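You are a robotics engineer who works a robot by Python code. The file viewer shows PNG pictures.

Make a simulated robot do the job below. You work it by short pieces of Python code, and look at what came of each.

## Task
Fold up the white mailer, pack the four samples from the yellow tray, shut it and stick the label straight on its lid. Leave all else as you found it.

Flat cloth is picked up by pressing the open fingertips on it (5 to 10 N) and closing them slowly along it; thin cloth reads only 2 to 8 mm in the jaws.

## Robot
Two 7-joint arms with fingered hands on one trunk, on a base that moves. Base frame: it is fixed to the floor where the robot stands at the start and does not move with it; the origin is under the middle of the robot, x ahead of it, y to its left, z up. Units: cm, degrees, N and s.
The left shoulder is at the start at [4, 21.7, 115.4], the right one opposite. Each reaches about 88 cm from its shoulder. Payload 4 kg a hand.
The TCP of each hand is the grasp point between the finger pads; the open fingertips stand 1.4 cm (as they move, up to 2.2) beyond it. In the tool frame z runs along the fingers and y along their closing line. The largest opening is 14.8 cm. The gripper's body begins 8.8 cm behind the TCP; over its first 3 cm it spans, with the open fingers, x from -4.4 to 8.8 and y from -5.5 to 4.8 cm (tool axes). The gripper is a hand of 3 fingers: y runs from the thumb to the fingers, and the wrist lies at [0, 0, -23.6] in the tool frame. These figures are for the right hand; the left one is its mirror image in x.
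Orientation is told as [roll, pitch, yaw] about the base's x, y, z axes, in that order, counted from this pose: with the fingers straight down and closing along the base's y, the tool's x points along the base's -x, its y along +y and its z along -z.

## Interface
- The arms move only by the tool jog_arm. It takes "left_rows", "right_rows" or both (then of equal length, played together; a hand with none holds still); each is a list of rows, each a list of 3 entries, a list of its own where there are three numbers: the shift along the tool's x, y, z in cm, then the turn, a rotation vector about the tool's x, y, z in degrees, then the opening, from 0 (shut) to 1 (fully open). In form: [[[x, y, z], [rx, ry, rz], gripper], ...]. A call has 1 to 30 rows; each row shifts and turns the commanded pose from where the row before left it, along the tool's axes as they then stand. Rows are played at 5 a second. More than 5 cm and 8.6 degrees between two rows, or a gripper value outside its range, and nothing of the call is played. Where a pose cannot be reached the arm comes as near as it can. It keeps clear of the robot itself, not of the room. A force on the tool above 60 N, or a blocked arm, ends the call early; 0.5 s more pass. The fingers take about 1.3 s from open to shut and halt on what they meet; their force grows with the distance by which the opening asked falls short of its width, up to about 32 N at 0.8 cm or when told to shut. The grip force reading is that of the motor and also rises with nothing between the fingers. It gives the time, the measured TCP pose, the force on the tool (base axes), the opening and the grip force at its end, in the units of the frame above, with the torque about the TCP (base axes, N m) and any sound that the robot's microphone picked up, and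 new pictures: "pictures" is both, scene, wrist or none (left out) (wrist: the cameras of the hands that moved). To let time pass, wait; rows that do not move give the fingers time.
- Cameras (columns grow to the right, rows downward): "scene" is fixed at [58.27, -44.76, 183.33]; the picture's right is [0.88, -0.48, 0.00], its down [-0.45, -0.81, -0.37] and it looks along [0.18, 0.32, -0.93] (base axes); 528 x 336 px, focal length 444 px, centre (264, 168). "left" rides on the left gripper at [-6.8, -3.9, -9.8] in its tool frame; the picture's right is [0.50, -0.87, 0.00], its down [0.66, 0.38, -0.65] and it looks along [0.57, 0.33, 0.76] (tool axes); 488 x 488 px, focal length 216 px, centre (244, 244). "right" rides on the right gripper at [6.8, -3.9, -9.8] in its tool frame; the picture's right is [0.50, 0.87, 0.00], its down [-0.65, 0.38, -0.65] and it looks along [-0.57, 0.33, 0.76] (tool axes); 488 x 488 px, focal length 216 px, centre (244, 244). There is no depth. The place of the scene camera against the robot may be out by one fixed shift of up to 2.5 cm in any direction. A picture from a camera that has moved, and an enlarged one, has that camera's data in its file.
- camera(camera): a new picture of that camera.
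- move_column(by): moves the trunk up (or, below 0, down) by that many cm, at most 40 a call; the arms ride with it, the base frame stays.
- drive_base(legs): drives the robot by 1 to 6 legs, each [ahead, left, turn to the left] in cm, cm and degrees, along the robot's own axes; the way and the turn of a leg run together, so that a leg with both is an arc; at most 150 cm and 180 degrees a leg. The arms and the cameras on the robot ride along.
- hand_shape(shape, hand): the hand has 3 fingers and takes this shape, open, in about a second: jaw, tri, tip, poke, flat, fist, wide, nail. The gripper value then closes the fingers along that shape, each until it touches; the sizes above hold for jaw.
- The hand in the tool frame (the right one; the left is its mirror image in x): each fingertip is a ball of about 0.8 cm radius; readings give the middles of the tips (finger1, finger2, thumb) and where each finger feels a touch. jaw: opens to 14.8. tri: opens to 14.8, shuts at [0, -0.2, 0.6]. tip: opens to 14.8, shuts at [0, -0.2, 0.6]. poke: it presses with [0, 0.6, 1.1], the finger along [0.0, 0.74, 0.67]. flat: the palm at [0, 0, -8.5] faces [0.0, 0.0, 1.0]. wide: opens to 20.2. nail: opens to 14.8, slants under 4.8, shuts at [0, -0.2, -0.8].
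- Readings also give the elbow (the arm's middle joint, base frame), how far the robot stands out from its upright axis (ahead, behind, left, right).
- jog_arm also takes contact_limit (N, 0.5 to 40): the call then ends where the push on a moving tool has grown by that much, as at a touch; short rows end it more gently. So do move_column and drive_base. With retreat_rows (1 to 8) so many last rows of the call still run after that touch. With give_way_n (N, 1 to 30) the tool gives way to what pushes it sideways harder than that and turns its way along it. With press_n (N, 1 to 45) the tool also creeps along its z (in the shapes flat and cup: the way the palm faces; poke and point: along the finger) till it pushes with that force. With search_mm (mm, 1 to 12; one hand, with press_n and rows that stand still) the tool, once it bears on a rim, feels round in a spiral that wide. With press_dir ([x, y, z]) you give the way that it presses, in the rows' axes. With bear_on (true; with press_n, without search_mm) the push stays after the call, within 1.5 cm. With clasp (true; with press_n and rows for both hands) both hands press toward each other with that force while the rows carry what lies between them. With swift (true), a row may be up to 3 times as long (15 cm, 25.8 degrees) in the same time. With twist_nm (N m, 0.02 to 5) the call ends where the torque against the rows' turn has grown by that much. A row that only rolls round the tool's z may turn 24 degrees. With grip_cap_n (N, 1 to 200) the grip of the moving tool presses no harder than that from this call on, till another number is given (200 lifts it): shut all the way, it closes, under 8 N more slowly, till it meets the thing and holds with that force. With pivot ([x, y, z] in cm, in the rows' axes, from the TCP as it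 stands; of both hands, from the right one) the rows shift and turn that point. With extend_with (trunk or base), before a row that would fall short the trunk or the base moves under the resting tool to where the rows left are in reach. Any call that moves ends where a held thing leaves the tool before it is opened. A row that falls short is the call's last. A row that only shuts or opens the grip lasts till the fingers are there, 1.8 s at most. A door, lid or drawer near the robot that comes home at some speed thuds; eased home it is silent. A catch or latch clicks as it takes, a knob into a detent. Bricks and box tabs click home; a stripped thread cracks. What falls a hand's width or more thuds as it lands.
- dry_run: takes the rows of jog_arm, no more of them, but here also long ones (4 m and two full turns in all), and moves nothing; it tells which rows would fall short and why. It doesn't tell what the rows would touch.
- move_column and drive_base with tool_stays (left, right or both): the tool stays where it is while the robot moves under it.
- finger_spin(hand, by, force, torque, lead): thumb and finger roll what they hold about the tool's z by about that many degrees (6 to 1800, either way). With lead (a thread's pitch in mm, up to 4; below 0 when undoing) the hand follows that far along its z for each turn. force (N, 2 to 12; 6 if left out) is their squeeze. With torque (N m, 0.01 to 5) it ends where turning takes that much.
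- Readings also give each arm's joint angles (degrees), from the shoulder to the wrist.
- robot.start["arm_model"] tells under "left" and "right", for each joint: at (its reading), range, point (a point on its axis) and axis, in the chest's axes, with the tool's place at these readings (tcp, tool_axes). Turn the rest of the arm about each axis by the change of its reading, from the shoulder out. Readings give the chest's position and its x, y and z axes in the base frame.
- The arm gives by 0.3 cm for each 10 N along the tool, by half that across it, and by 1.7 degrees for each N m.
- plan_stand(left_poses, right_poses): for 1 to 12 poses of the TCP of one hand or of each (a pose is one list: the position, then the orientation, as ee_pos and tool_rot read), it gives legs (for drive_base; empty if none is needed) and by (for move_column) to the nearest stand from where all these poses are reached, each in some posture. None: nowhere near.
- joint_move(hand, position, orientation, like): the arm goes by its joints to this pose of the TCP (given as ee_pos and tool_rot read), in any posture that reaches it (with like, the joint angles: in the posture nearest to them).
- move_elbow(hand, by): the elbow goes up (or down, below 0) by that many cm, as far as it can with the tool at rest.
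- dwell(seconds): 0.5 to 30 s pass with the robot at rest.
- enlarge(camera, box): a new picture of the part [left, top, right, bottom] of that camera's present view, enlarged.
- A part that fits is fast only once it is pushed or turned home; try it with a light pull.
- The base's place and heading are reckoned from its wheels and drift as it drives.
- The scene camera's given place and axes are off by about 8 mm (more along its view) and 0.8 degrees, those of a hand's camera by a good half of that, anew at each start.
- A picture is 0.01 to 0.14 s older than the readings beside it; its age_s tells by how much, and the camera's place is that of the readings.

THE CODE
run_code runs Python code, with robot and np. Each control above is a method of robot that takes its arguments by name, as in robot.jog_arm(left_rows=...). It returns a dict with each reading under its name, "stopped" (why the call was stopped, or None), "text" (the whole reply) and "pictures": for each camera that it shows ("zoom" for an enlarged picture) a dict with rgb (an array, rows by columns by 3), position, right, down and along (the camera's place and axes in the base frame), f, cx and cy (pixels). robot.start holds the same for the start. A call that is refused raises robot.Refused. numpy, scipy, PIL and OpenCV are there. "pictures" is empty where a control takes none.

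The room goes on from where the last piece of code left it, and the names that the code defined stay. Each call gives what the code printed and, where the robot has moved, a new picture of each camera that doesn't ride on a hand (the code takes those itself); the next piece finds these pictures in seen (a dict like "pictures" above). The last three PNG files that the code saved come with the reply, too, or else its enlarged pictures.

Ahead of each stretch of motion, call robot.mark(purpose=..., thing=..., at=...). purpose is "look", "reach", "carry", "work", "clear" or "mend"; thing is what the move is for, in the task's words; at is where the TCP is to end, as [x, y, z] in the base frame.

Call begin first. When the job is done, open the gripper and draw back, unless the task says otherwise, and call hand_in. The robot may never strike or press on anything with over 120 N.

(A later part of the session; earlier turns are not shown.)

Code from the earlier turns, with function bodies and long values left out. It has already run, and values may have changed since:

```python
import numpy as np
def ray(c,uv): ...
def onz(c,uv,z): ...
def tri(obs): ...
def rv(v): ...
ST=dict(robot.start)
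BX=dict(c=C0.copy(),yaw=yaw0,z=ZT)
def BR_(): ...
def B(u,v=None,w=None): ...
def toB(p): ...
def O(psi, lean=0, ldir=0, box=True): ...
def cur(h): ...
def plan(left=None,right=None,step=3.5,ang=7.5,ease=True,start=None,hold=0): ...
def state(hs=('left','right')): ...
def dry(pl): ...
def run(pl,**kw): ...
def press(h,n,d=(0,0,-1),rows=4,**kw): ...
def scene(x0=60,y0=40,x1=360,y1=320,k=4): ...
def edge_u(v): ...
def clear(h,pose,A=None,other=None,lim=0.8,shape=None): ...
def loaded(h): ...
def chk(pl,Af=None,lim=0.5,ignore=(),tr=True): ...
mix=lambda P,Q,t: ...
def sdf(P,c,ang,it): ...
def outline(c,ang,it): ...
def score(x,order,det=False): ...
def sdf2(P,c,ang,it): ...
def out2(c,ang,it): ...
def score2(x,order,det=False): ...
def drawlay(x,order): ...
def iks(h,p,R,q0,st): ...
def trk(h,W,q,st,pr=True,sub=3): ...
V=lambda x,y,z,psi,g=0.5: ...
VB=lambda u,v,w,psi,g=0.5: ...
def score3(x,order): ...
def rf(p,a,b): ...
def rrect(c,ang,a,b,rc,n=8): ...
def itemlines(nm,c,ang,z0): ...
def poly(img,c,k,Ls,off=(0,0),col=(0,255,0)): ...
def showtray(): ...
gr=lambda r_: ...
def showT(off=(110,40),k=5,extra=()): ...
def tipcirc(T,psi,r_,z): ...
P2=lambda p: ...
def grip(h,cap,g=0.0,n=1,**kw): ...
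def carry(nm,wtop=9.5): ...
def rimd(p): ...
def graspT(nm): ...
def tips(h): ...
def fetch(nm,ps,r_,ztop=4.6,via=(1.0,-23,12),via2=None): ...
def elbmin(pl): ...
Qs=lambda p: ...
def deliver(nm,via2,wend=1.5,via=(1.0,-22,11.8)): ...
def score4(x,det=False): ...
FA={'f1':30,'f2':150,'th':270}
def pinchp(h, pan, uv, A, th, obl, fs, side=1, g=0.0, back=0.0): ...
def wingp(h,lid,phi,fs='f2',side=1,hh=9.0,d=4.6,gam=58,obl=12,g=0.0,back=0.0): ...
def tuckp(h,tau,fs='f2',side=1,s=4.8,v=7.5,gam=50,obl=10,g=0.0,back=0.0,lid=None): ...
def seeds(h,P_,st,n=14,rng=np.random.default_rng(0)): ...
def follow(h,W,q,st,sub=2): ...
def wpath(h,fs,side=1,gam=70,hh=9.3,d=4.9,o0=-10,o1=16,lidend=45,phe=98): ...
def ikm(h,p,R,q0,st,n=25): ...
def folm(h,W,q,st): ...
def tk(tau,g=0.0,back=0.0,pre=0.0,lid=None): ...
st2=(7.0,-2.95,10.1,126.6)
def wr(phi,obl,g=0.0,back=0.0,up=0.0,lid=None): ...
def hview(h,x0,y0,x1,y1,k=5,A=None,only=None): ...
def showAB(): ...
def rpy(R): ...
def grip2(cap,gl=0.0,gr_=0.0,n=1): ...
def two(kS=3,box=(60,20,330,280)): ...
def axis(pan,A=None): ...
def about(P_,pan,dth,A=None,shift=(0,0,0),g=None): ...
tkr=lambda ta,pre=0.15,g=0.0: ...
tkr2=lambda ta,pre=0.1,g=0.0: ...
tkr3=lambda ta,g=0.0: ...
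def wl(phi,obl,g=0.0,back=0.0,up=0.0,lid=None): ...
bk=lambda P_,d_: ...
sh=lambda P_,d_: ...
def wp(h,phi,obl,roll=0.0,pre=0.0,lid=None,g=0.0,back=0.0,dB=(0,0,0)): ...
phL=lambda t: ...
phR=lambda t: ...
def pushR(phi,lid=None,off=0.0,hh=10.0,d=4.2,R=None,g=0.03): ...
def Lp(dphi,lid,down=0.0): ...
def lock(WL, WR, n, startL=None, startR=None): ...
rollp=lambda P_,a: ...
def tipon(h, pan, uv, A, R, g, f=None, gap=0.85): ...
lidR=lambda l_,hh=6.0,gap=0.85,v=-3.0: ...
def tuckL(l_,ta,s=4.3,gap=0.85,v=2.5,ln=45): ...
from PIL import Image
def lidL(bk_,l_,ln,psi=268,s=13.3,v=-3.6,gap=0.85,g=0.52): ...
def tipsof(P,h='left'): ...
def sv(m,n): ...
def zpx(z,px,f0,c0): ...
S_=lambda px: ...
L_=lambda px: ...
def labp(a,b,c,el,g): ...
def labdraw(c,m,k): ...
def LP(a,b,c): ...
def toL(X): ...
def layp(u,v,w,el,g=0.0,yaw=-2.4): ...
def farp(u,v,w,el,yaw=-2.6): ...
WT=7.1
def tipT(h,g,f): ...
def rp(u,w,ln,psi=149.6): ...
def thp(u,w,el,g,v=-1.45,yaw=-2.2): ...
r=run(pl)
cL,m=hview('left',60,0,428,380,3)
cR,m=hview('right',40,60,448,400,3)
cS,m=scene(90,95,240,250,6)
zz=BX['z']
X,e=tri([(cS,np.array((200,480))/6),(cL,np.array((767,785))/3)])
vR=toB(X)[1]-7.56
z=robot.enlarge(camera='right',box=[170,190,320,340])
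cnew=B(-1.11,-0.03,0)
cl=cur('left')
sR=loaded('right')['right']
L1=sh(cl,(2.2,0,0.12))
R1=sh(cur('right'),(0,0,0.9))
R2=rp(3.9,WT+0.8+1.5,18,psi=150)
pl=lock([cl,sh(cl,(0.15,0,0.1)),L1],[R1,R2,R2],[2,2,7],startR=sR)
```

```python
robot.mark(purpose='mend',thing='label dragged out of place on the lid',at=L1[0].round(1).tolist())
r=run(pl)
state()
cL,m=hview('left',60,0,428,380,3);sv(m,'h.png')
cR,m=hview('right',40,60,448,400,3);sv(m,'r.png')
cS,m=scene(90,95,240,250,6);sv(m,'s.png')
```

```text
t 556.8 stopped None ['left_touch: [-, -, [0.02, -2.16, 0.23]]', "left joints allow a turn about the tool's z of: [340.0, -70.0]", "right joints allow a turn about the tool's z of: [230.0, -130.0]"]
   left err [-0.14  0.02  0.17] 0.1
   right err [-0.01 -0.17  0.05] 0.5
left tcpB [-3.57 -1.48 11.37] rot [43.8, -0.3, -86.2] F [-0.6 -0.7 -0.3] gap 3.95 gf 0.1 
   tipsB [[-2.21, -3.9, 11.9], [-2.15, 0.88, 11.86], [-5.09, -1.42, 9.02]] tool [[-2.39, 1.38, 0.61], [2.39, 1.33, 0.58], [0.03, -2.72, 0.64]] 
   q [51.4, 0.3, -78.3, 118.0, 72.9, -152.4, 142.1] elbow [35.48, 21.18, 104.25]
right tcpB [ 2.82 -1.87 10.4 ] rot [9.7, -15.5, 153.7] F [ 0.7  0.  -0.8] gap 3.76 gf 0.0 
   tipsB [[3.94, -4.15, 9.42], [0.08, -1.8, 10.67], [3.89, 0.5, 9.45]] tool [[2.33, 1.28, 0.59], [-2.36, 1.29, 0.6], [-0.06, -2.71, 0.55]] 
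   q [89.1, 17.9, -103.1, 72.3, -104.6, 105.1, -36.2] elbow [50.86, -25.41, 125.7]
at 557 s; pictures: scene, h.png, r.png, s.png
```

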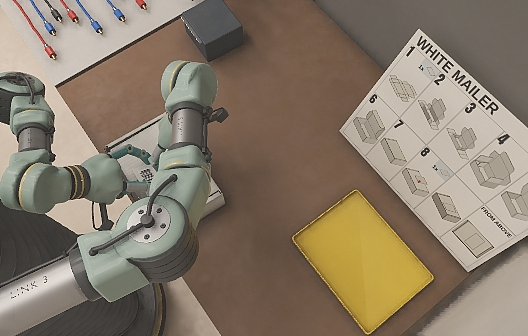

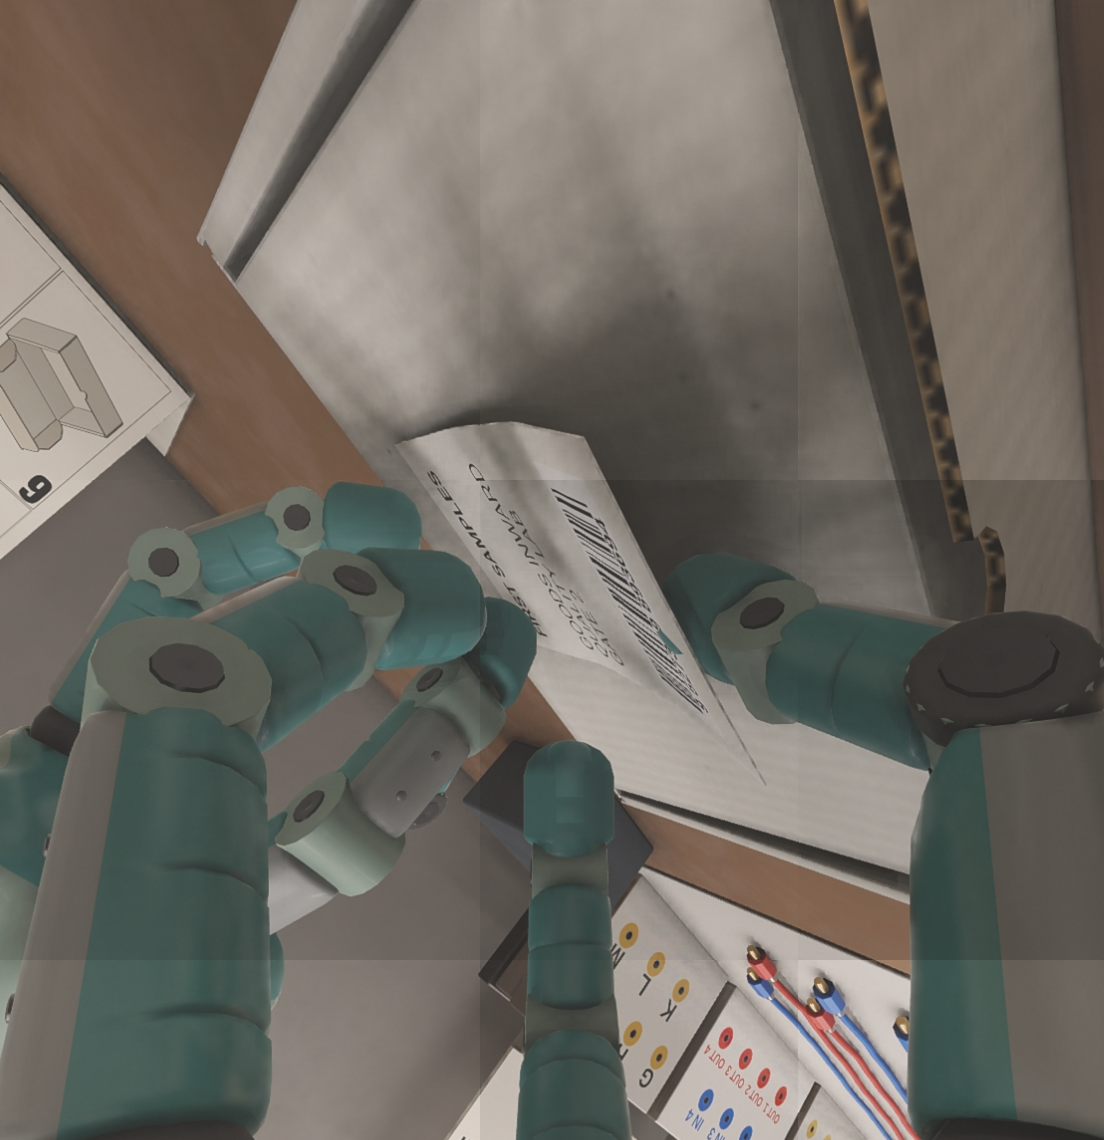

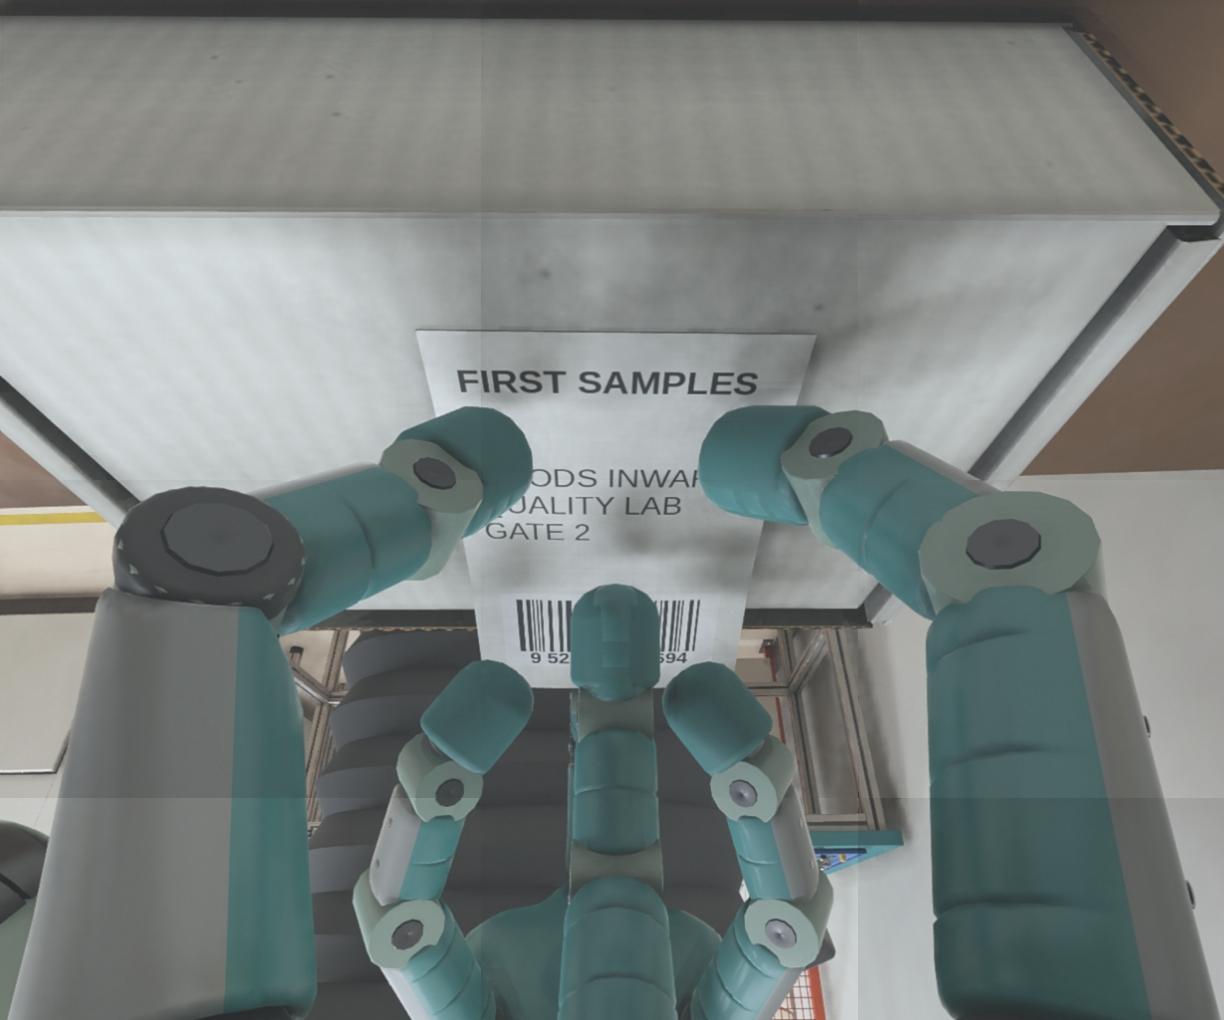

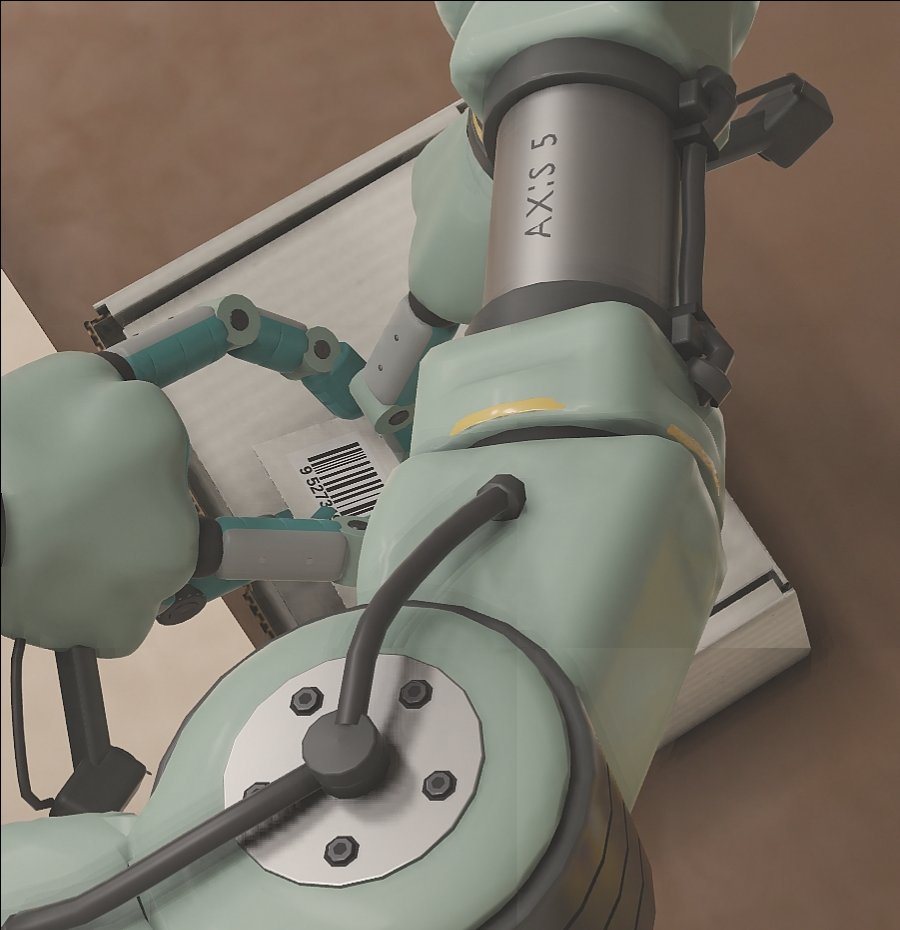

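```python
zz=BX['z']+7.3
P_={}
for n,px in [('backL',(2,210)),('backM',(620,213)),('backR',(1165,216)),('labFL',(416,329)),('labFR',(816,335)),('speckA',(546,273)),('speckB',(819,307)),('lidR1',(1168,228)),('lidR2',(975,468))]:
    P_[n]=toB(onz(cR,np.array(px)/3,zz));print(n,P_[n].round(2))
an=lambda a,b:np.degrees(np.arctan2(-(P_[b]-P_[a])[0],(P_[b]-P_[a])[1])).round(2)
print('back',an('backR','backL'),'label',an('labFR','labFL'))
X,e=tri([(cS,np.array((252,448))/6),(cL,np.array((767,785))/3)]);print('NL',toB(X).round(2),e)
```

```text
backL [7.5  7.59 7.3 ]
backM [ 7.45 -1.97  7.3 ]
backR [  7.4  -10.57   7.3 ]
labFL [5.23 1.78 7.3 ]
labFR [ 5.07 -5.68  7.3 ]
speckA [ 6.39 -0.72  7.3 ]
speckB [ 5.7  -5.57  7.3 ]
lidR1 [  7.2  -10.76   7.3 ]
lidR2 [  1.08 -10.62   7.3 ]
back -0.33 label -1.18
NL [-5.54  2.38  9.58] [0.0714361364453764, 0.0714361364453818]
at 557 s; pictures: none, as the robot has not moved
```

```python
cl=cur('left');th=tips('left')[2]
Rz=rv(np.array([0,0,0.85]))
L2=(th+Rz@(cl[0]-th)+BR_()@np.array([0.35,-0.25,-0.25]),Rz@cl[1],cl[2])
R3=rp(3.7,WT+1.35,19,psi=150)
print(clear('left',L2,None,rp(3.7,WT+0.9,19,psi=150),lim=0.9))
robot.mark(purpose='work',thing='press the label onto the lid',at=rp(3.7,WT+0.9,19,psi=150)[0].round(1).tolist())
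pl=lock([L2,L2],[mix(cur('right'),R3,0.4),R3],[2,2])
r=run(pl)
r=press('right',15,rows=9,bear_on=True)
state()
cL,m=hview('left',60,0,428,380,3);sv(m,'h.png');mL0=m
cR,m=hview('right',40,60,448,400,3);sv(m,'r.png')
```

```text
f22~other f21 0.7
t 557.9 stopped None ['left_touch: [-, -, [-0.01, -2.13, 0.14]]', "left joints allow a turn about the tool's z of: [340.0, -70.0]", "right joints allow a turn about the tool's z of: [230.0, -130.0]"]
   left err [0.01 0.15 0.05] 0.3
   right err [-0.02 -0.11  0.06] 0.2
t 560.4 stopped None ['left_mean force: [0.74, 0.29, -0.44]', 'right_mean force: [-0.56, 0.05, 13.45]', 'right_touch: [[2.38, 0.82, 1.52], -, [0.51, -2.8, 1.47]]', "right joints allow a turn about the tool's z of: [230.0, -130.0]"]
left tcpB [-3.28 -1.78 11.2 ] rot [43.7, -0.2, -85.2] F [ 0.5 -0.2  0.5] gap 3.86 gf 0.2 
   tipsB [[-1.88, -4.17, 11.72], [-1.9, 0.61, 11.69], [-4.87, -1.77, 8.91]] tool [[-2.39, 1.38, 0.61], [2.39, 1.33, 0.58], [0.0, -2.73, 0.56]] 
   q [51.9, -0.2, -78.7, 116.3, 72.4, -151.4, 142.4] elbow [36.01, 21.16, 104.56]
right tcpB [ 2.62 -1.63  9.14] rot [9.0, -16.1, 153.8] F [-1.7 -1.  17.5] gap 3.61 gf 0.0 
   tipsB [[3.6, -3.86, 8.09], [-0.12, -1.56, 9.42], [3.65, 0.6, 8.2]] tool [[2.21, 1.3, 0.66], [-2.36, 1.29, 0.6], [-0.01, -2.57, 0.58]] 
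   q [87.4, 17.5, -102.9, 71.0, -104.6, 103.6, -36.4] elbow [50.82, -25.66, 124.34]
at 560 s; pictures: scene, h.png, r.png
```

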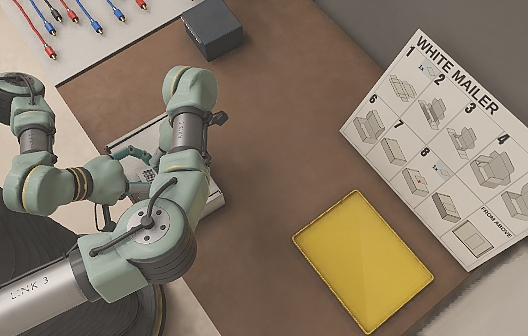

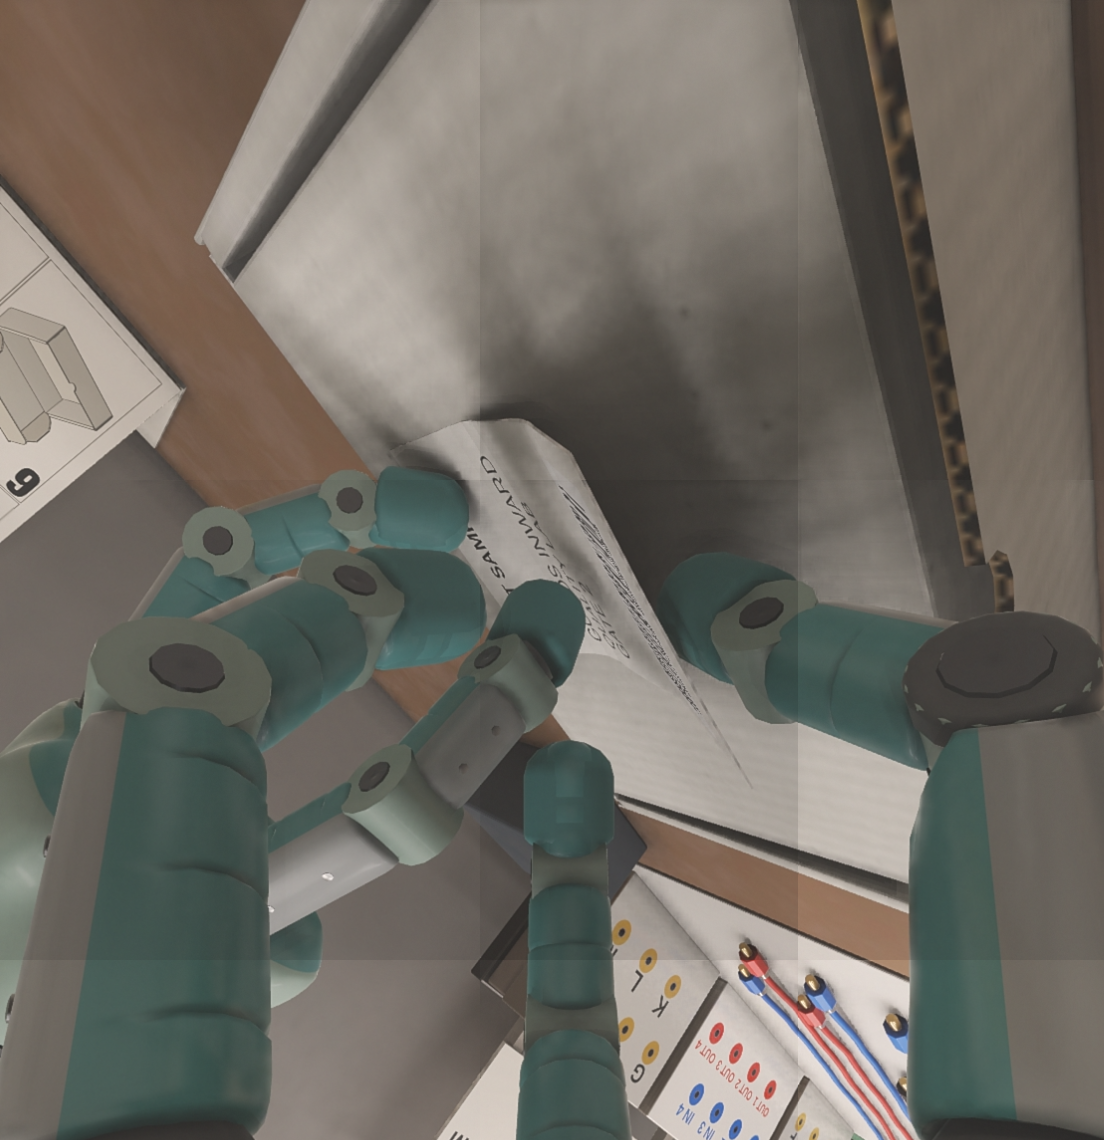

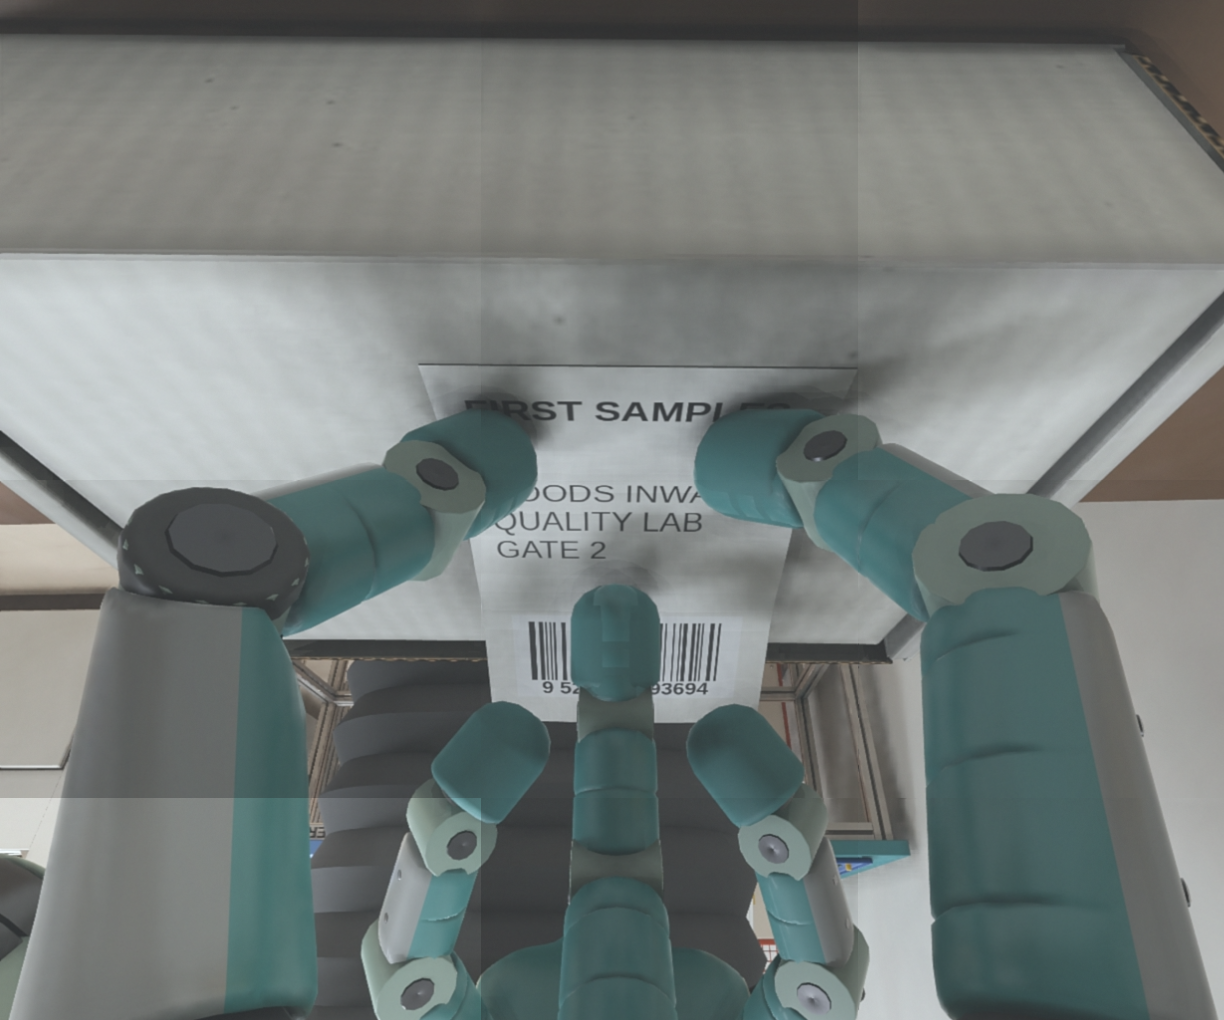

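```python
zz=BX['z']+7.3
P_={}
for n,px in [('backL',(2,253)),('backR',(1220,266)),('labFL',(419,363)),('labFR',(857,369))]:
    P_[n]=toB(onz(cR,np.array(px)/3,zz));print(n,P_[n].round(2))
print('back',an('backR','backL'),'label',an('labFR','labFL'))
cl=cur('left')
Lw=[sh(cl,(-0.9,0,0)),sh(cl,(-2.4,0,0.1))]
robot.mark(purpose='clear',thing='label',at=Lw[-1][0].round(1).tolist())
pl=lock(Lw,None,[6,4])
r=run(pl,contact_limit=3)
state()
cL,m=hview('left',60,0,428,380,3);sv(m,'h.png')
cR,m=hview('right',40,60,448,400,3);sv(m,'r.png')
```

```text
backL [7.39 7.27 7.3 ]
backR [  7.3  -10.36   7.3 ]
labFL [5.36 1.75 7.3 ]
labFR [ 5.29 -5.76  7.3 ]
back -0.29 label -0.53
t 563.1 stopped None ['right_touch: [[2.5, 0.77, 1.47], -, [0.58, -2.92, 1.55]]', "left joints allow a turn about the tool's z of: [340.0, -60.0]"]
   left err [ 0.15  0.18 -0.04] 0.0
left tcpB [-5.53 -1.6  11.26] rot [43.7, -0.2, -85.2] F [-0.  -0.4  0.1] gap 3.85 gf 0.1 
   tipsB [[-4.13, -4.0, 11.78], [-4.15, 0.78, 11.75], [-7.12, -1.6, 8.97]] tool [[-2.39, 1.38, 0.61], [2.39, 1.33, 0.58], [0.0, -2.73, 0.56]] 
   q [47.4, -1.5, -77.3, 120.0, 80.5, -165.8, 152.0] elbow [34.18, 19.89, 102.64]
right tcpB [ 2.63 -1.63  9.15] rot [9.4, -16.1, 154.0] F [-2.  -1.4 13.6] gap 3.79 gf 0.1 
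   tipsB [[3.83, -4.01, 8.08], [-0.11, -1.57, 9.44], [3.77, 0.62, 8.17]] tool [[2.47, 1.33, 0.63], [-2.36, 1.29, 0.6], [0.09, -2.65, 0.57]] 
   q [87.6, 17.4, -103.1, 70.9, -104.5, 103.9, -36.6] elbow [50.89, -25.45, 124.13]
at 563 s; pictures: scene, h.png, r.png
```

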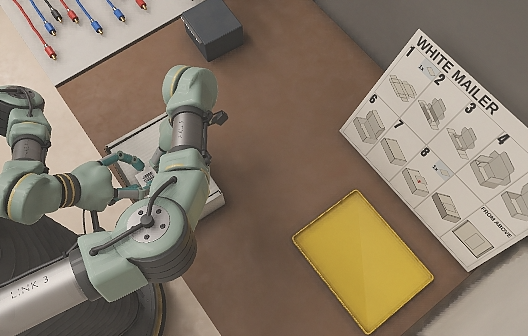

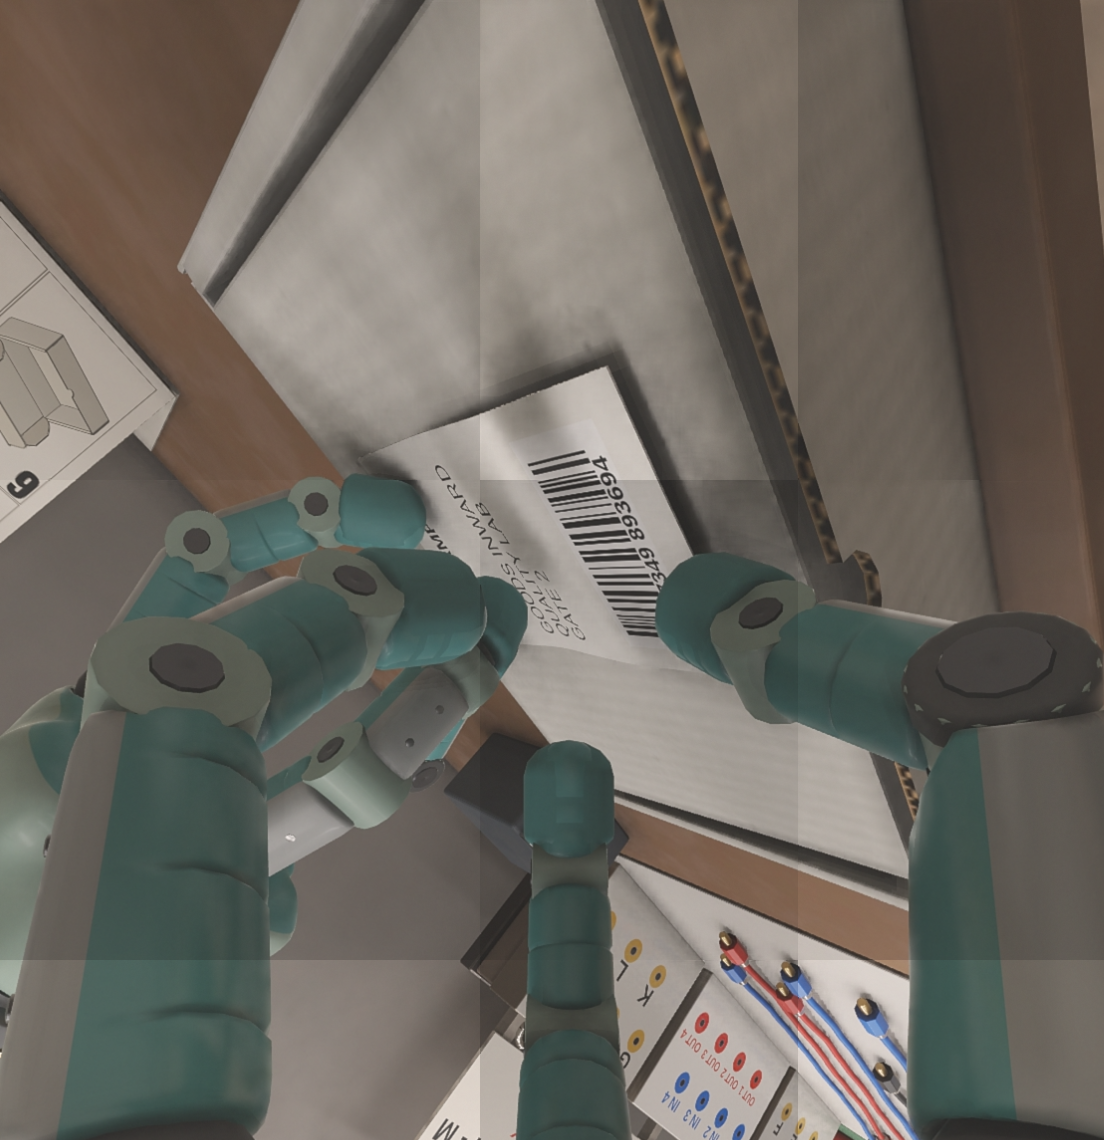

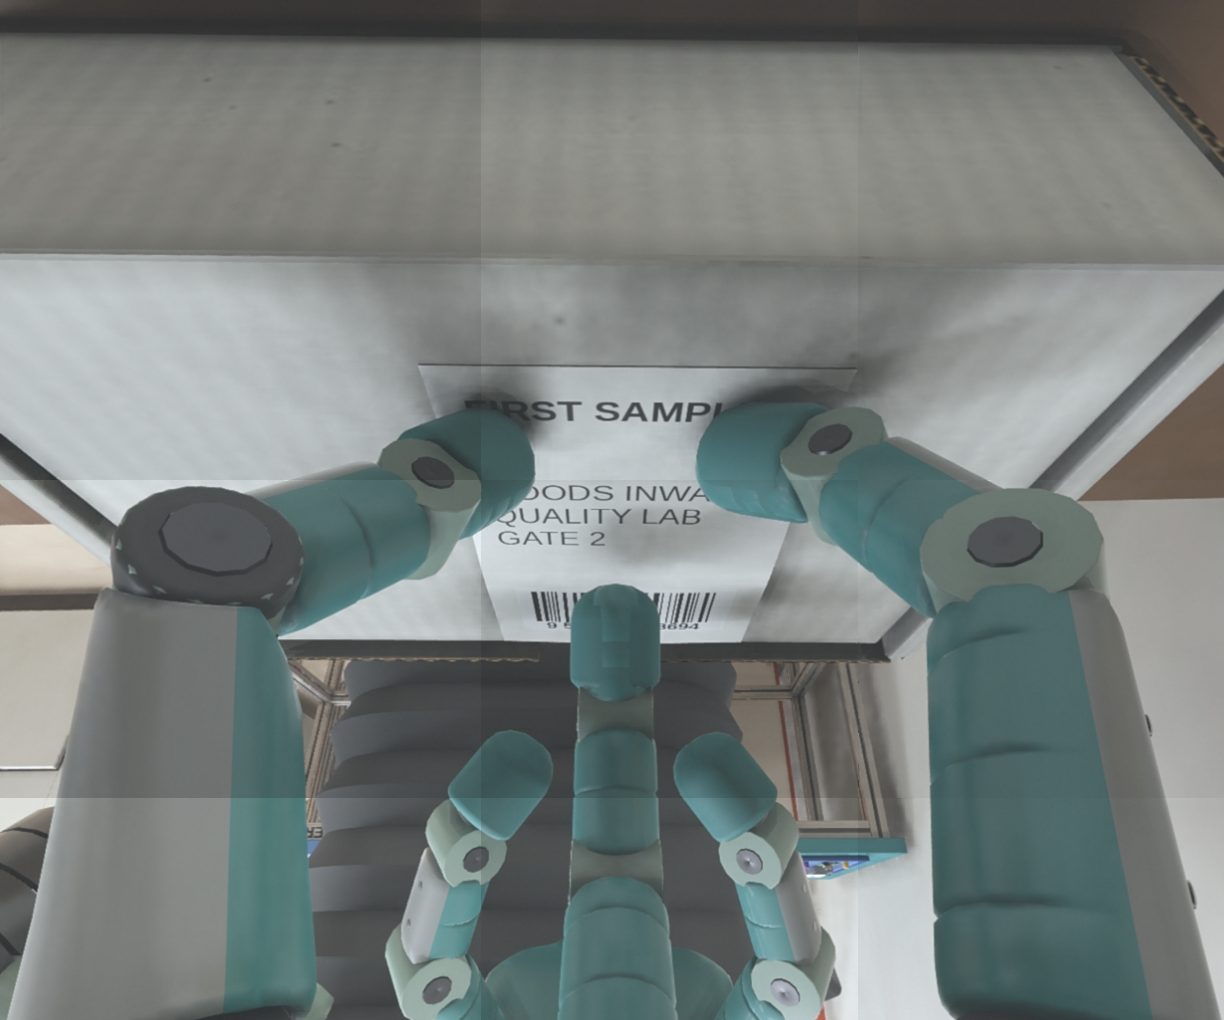

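```python
VL=-1.85
cl=cur('left');sR=loaded('right')['right']
LW=[(B(-5.6,-0.3,14.2),O(269,39,178),0.3),(B(-4.5,8,18),O(270,28,175),0.42),(B(-1.5,20,20),O(272,20,170),0.5)]
cr=cur('right')
RW=[sh(cr,(0,0,0.15)),sh(cr,(-0.2,0,1.0)),rp(1.5,WT+2.4,19,psi=150),rp(-0.2,WT+2.0,19,psi=150),rp(-0.3,WT+1.45,19,psi=150)]
plL=plan(left=LW,step=3.0);n=len(plL['left'][1]);print(n)
plR=lock(None,RW,[n-7,2,2,2,1],startR=sR)
pl={'left':plL['left'],'right':plR['right']}
chk(pl,None,0.3,tr=False)
for h in pl:
    o=folm(h,pl[h][1],np.array(ST[h+'_joint angles'],float),st2);print(h,[int(m.min()) for q,e,pts,m in o],max(e for q,e,pts,m in o).round(2),o[-1][0].round(0),o[-1][2][3:].round(0).tolist())
dry(pl)
```

```text
10
0 L [-5.6 -1.2 12.5] f12~other f21 2.0 | R [ 2.6 -1.6  8.9] f12~lid 0.0o, f21~other f12 2.0
1 L [-5.6 -0.1 14.4] f12~other f20 1.4 | R [ 2.6 -1.6  9.1] f12~lid 0.2o, f20~other f12 1.4
2 L [-5.3  2.2 16. ] f12~other f20 1.4 | R [ 2.6 -1.6  9.3] f20~other f12 1.4
{'left': array([  47,   -2,  -77,  120,   80, -166,  152]), 'right': array([  88,   17, -103,   71, -104,  104,  -37])}
left [11, 13, 17, 17, 17, 17, 17, 19, 21, 22] 0.01 [  84.   38.  -78.  121.  108. -112.  115.] [[34.0, 44.0, 124.0], [39.0, 37.0, 125.0], [44.0, 19.0, 128.0], [46.0, 19.0, 123.0]]
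right [40, 40, 40, 40, 40, 41, 42, 43, 44, 44] 0.0 [  87.   21. -101.   83. -106.  104.  -28.] [[51.0, -28.0, 124.0], [56.0, -21.0, 122.0], [62.0, -3.0, 118.0], [60.0, -3.0, 113.0]]
rows 10 | every row is in reach
at 563 s; pictures: scene
```

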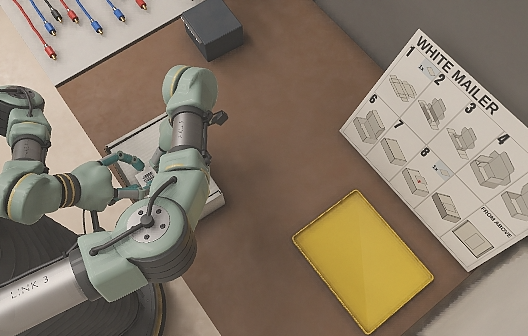

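```python
LW=[(B(-6.1,-0.3,14.2),O(269,38,178),0.3),(B(-5.3,8,18),O(270,27,175),0.42),(B(-1.5,20,20),O(272,20,170),0.5)]
plL=plan(left=LW,step=3.0);n=len(plL['left'][1])
plR=lock(None,RW,[n-7,2,2,2,1],startR=sR)
pl={'left':plL['left'],'right':plR['right']}
assert dry(pl)
robot.mark(purpose='work',thing='press the middle of the label onto the lid',at=rp(-0.3,WT+0.9,19,psi=150)[0].round(1).tolist())
r=run(pl)
print([l for l in r['text'].split('\n') if 'reach' in l])
r=press('right',15,rows=8)
state()
cL,m=hview('left',0,0,488,488,2);sv(m,'h.png')
cR,m=hview('right',40,60,448,400,3);sv(m,'r.png')
```

```text
rows 10 | every row is in reach
t 566.7 stopped None ["left joints allow a turn about the tool's z of: [310.0, -60.0]", "right joints allow a turn about the tool's z of: [230.0, -140.0]"]
   left err [-0.05  0.03 -0.1 ] 0.3
   right err [-0.11 -0.18 -0.39] 0.2
[]
t 569.0 stopped None ['left_mean force: [0.05, 0.05, 0.02]', 'right_mean force: [-0.01, 0.13, 13.51]', 'right_touch: [[2.42, 0.7, 1.49], -, [0.51, -2.85, 1.45]]', "right joints allow a turn about the tool's z of: [230.0, -140.0]"]
left tcpB [-1.59 20.02 19.91] rot [19.7, -3.9, -83.4] F [-0.7 -0.5  0.1] gap 7.36 gf 0.2 
   tipsB [[0.75, 16.21, 20.32], [0.68, 24.01, 19.82], [-5.6, 19.73, 17.78]] tool [[-3.89, 2.16, 0.62], [3.93, 2.28, 0.63], [-0.05, -4.51, 0.66]] 
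   q [73.9, 34.9, -65.0, 122.5, 113.0, -127.9, 121.6] elbow [33.85, 42.93, 119.49]
right tcpB [-1.3  -1.93  8.95] rot [9.5, -16.6, 153.7] F [ 0.1 -0.5 15.5] gap 3.64 gf 0.1 
   tipsB [[-0.2, -3.95, 7.98], [-4.03, -1.86, 9.26], [-0.23, 0.3, 7.98]] tool [[2.19, 1.08, 0.54], [-2.36, 1.29, 0.6], [0.03, -2.58, 0.58]] 
   q [86.7, 21.7, -101.7, 83.1, -105.6, 101.5, -27.5] elbow [50.5, -28.32, 124.51]
at 569 s; pictures: scene, h.png, r.png
```

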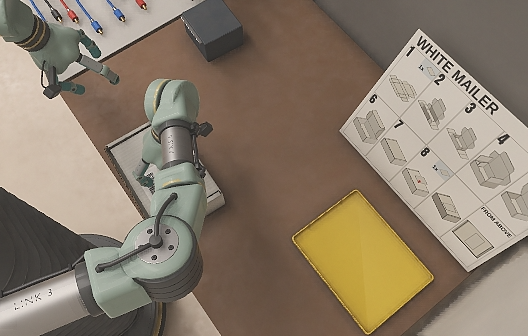

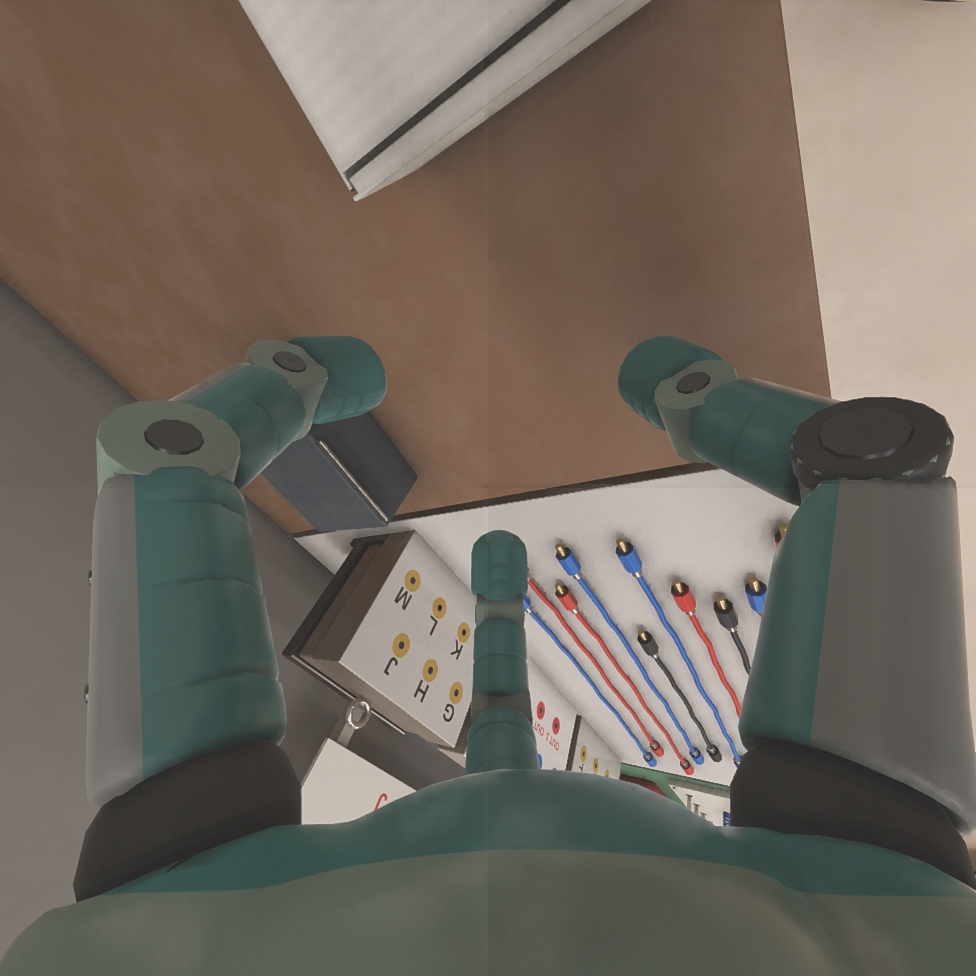

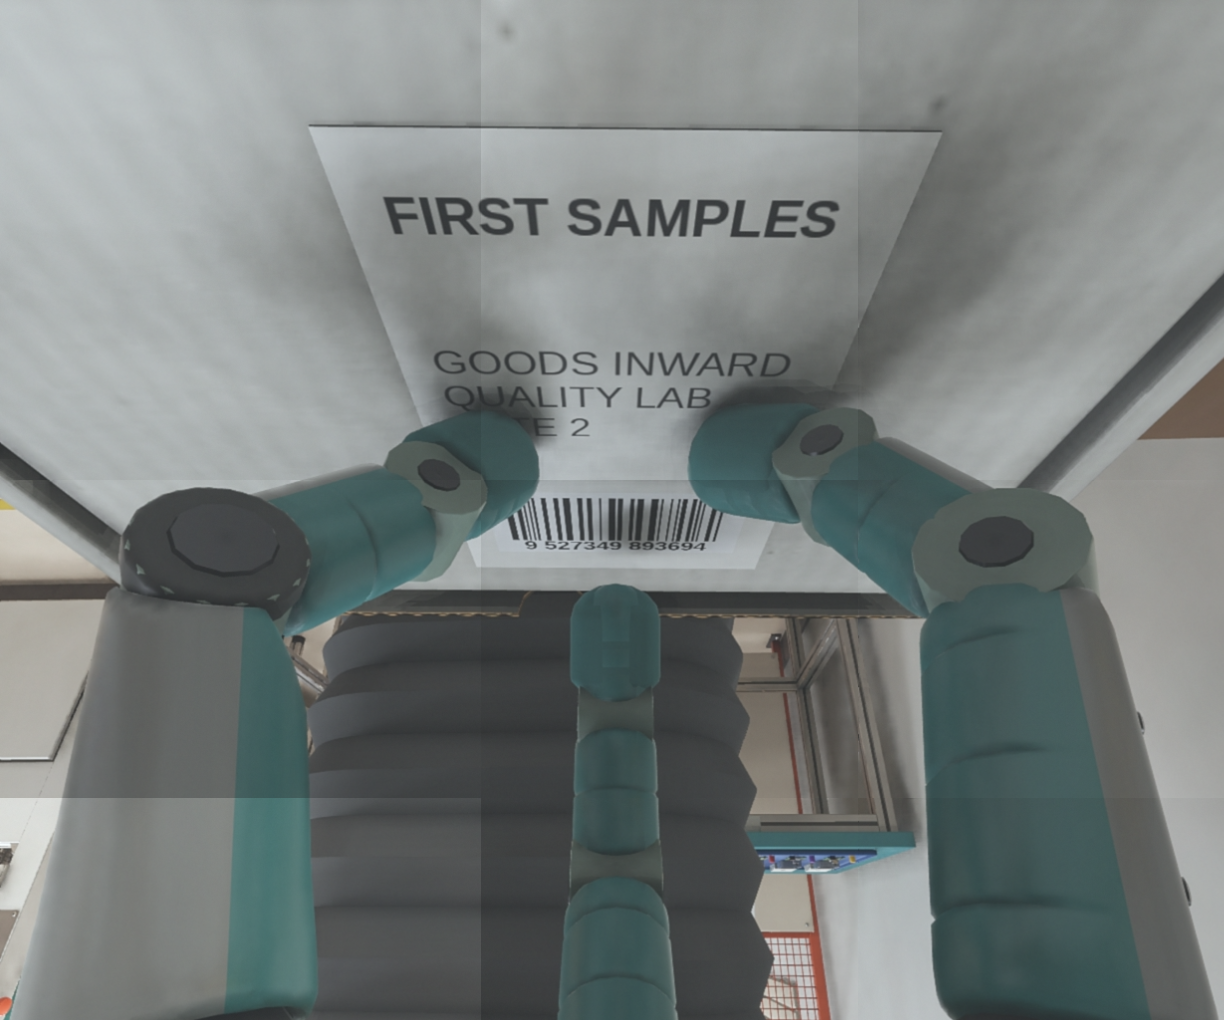

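```python
sR=loaded('right')['right'];cr=cur('right')
RW=[sh(cr,(0,0,0.35)),rp(-1.2,WT+2.2,19,psi=150),rp(-3.6,WT+2.2,19,psi=150),rp(-4.2,WT+1.45,19,psi=150)]
pl=lock(None,RW,[2,1,2,2],startR=sR)
assert dry(pl)
robot.mark(purpose='work',thing='press the near end of the label onto the lid',at=rp(-4.2,WT+0.9,19,psi=150)[0].round(1).tolist())
r=run(pl)
r=press('right',15,rows=8)
state(('right',))
cR,m=hview('right',0,0,488,400,3);sv(m,'r.png')
```

```text
rows 7 | every row is in reach
t 570.9 stopped None ["right joints allow a turn about the tool's z of: [220.0, -150.0]"]
   right err [-0.08 -0.02 -0.29] 0.6
t 572.6 stopped None ['left_mean force: [0.18, 0.08, 0.01]', 'right_mean force: [0.54, 1.1, 12.07]', 'right_touch: [[2.33, 1.07, 1.57], -, [0.51, -2.67, 1.48]]', "right joints allow a turn about the tool's z of: [220.0, -150.0]"]
right tcpB [-5.13 -1.66  8.73] rot [9.7, -16.4, 154.1] F [-0.4  0.4 17. ] gap 3.55 gf 0.2 
   tipsB [[-4.25, -3.96, 7.77], [-7.86, -1.61, 9.04], [-4.1, 0.51, 7.76]] tool [[2.13, 1.44, 0.62], [-2.36, 1.29, 0.6], [0.04, -2.52, 0.58]] 
   q [85.9, 23.9, -100.9, 93.2, -107.0, 99.8, -19.2] elbow [50.47, -29.69, 123.54]
at 573 s; pictures: scene, r.png
```

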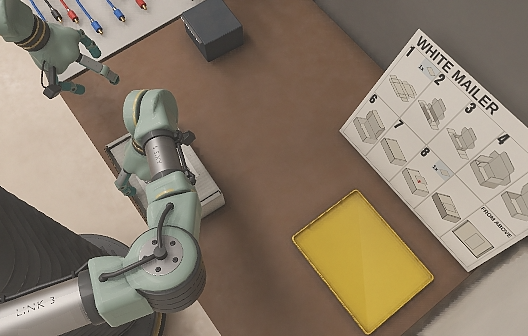

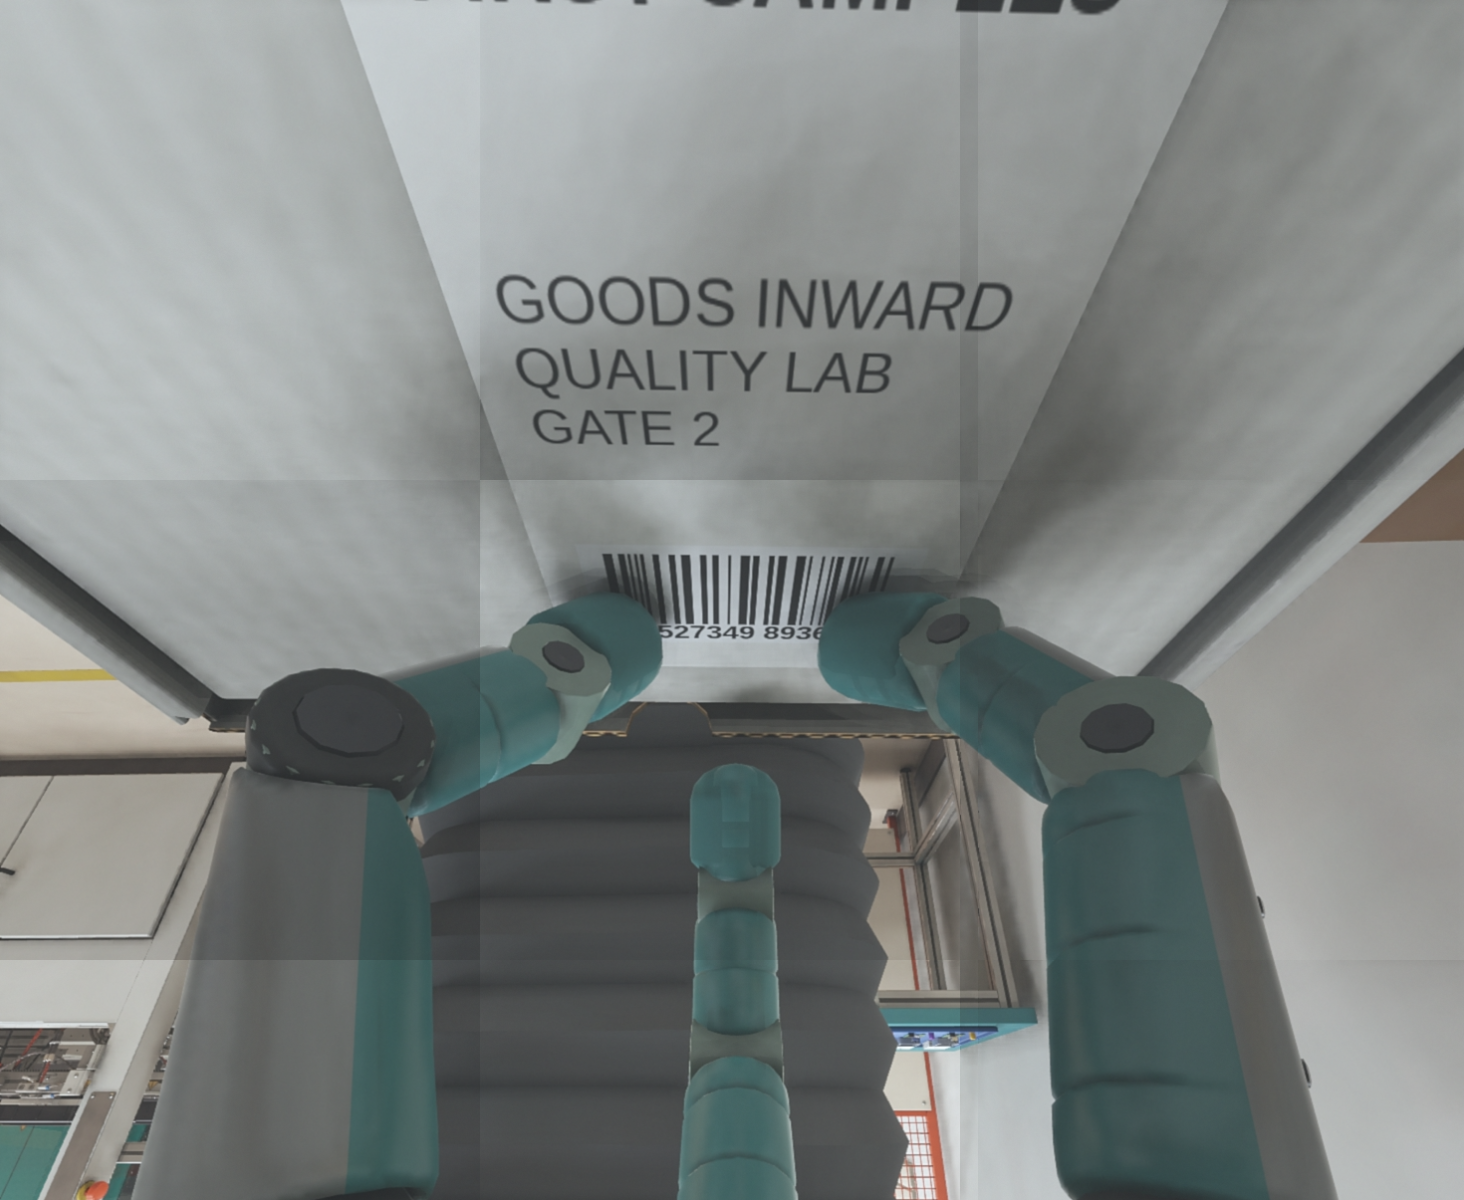

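```python
def lh(u,v,w,ln=28,ld=115,g=0.16,psi=265):
    # two tips on the side toward ld bear; keep the lowest tip at height w
    R=O(psi,ln,ld);T=np.array([R@tipT('left',g,f) for f in FA]);c=T.mean(0);c[2]=T[:,2].min()
    return (B(u,v,w)-c,R,g)
for psi,ld in ((265,115),(272,122),(285,135)):
    Hh=lh(0,7.6,WT+0.85,28,ld,0.16,psi)
    print(psi,ld,tipsof(Hh).round(2).tolist())
    print([clear('left',Hh,None,rp(u,WT+0.85,19,psi=150),lim=0.1) for u in (-4.2,-1,2,4.6)])
    pl=plan(left=[lh(-0.5,11,13,26,ld+15,0.25,psi),lh(0,7.6,WT+1.5,28,ld,0.16,psi)],step=3.0)
    o=folm('left',pl['left'][1],np.array(ST['left_joint angles'],float),st2);print([int(m.min()) for q,e,pts,m in o],o[-1][0].round(0))
```

```text
265 115 [[0.7, 6.11, 9.26], [1.12, 9.03, 7.95], [-1.81, 7.66, 7.95]]
['th2~lid 0.1o, f11~other th0 1.8', 'th2~lid 0.1o, f11~other th0 1.1', 'th2~lid 0.1o', 'th2~lid 0.1o']
[22, 23, 25, 26, 28, 32, 35, 37] [  50.   22.  -52.  107.   94. -108.   90.]
272 122 [[0.87, 6.2, 9.26], [0.93, 9.15, 7.95], [-1.81, 7.44, 7.95]]
['th2~lid 0.1o, f11~other th0 2.0', 'th2~lid 0.1o, f11~other th0 1.2', 'th2~lid 0.1o', 'th2~lid 0.1o']
[22, 23, 24, 25, 27, 30, 32, 34] [  51.   22.  -54.  110.   90. -107.   99.]
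285 135 [[1.17, 6.43, 9.26], [0.56, 9.33, 7.95], [-1.73, 7.04, 7.95]]
['th2~lid 0.1o, cam~other body 1.5', 'th2~lid 0.1o, f11~other th0 1.4', 'th2~lid 0.1o', 'th2~lid 0.1o']
[22, 22, 23, 23, 24, 27, 29, 30] [  53.   23.  -60.  113.   84. -107.  117.]
at 573 s; pictures: none, as the robot has not moved
```

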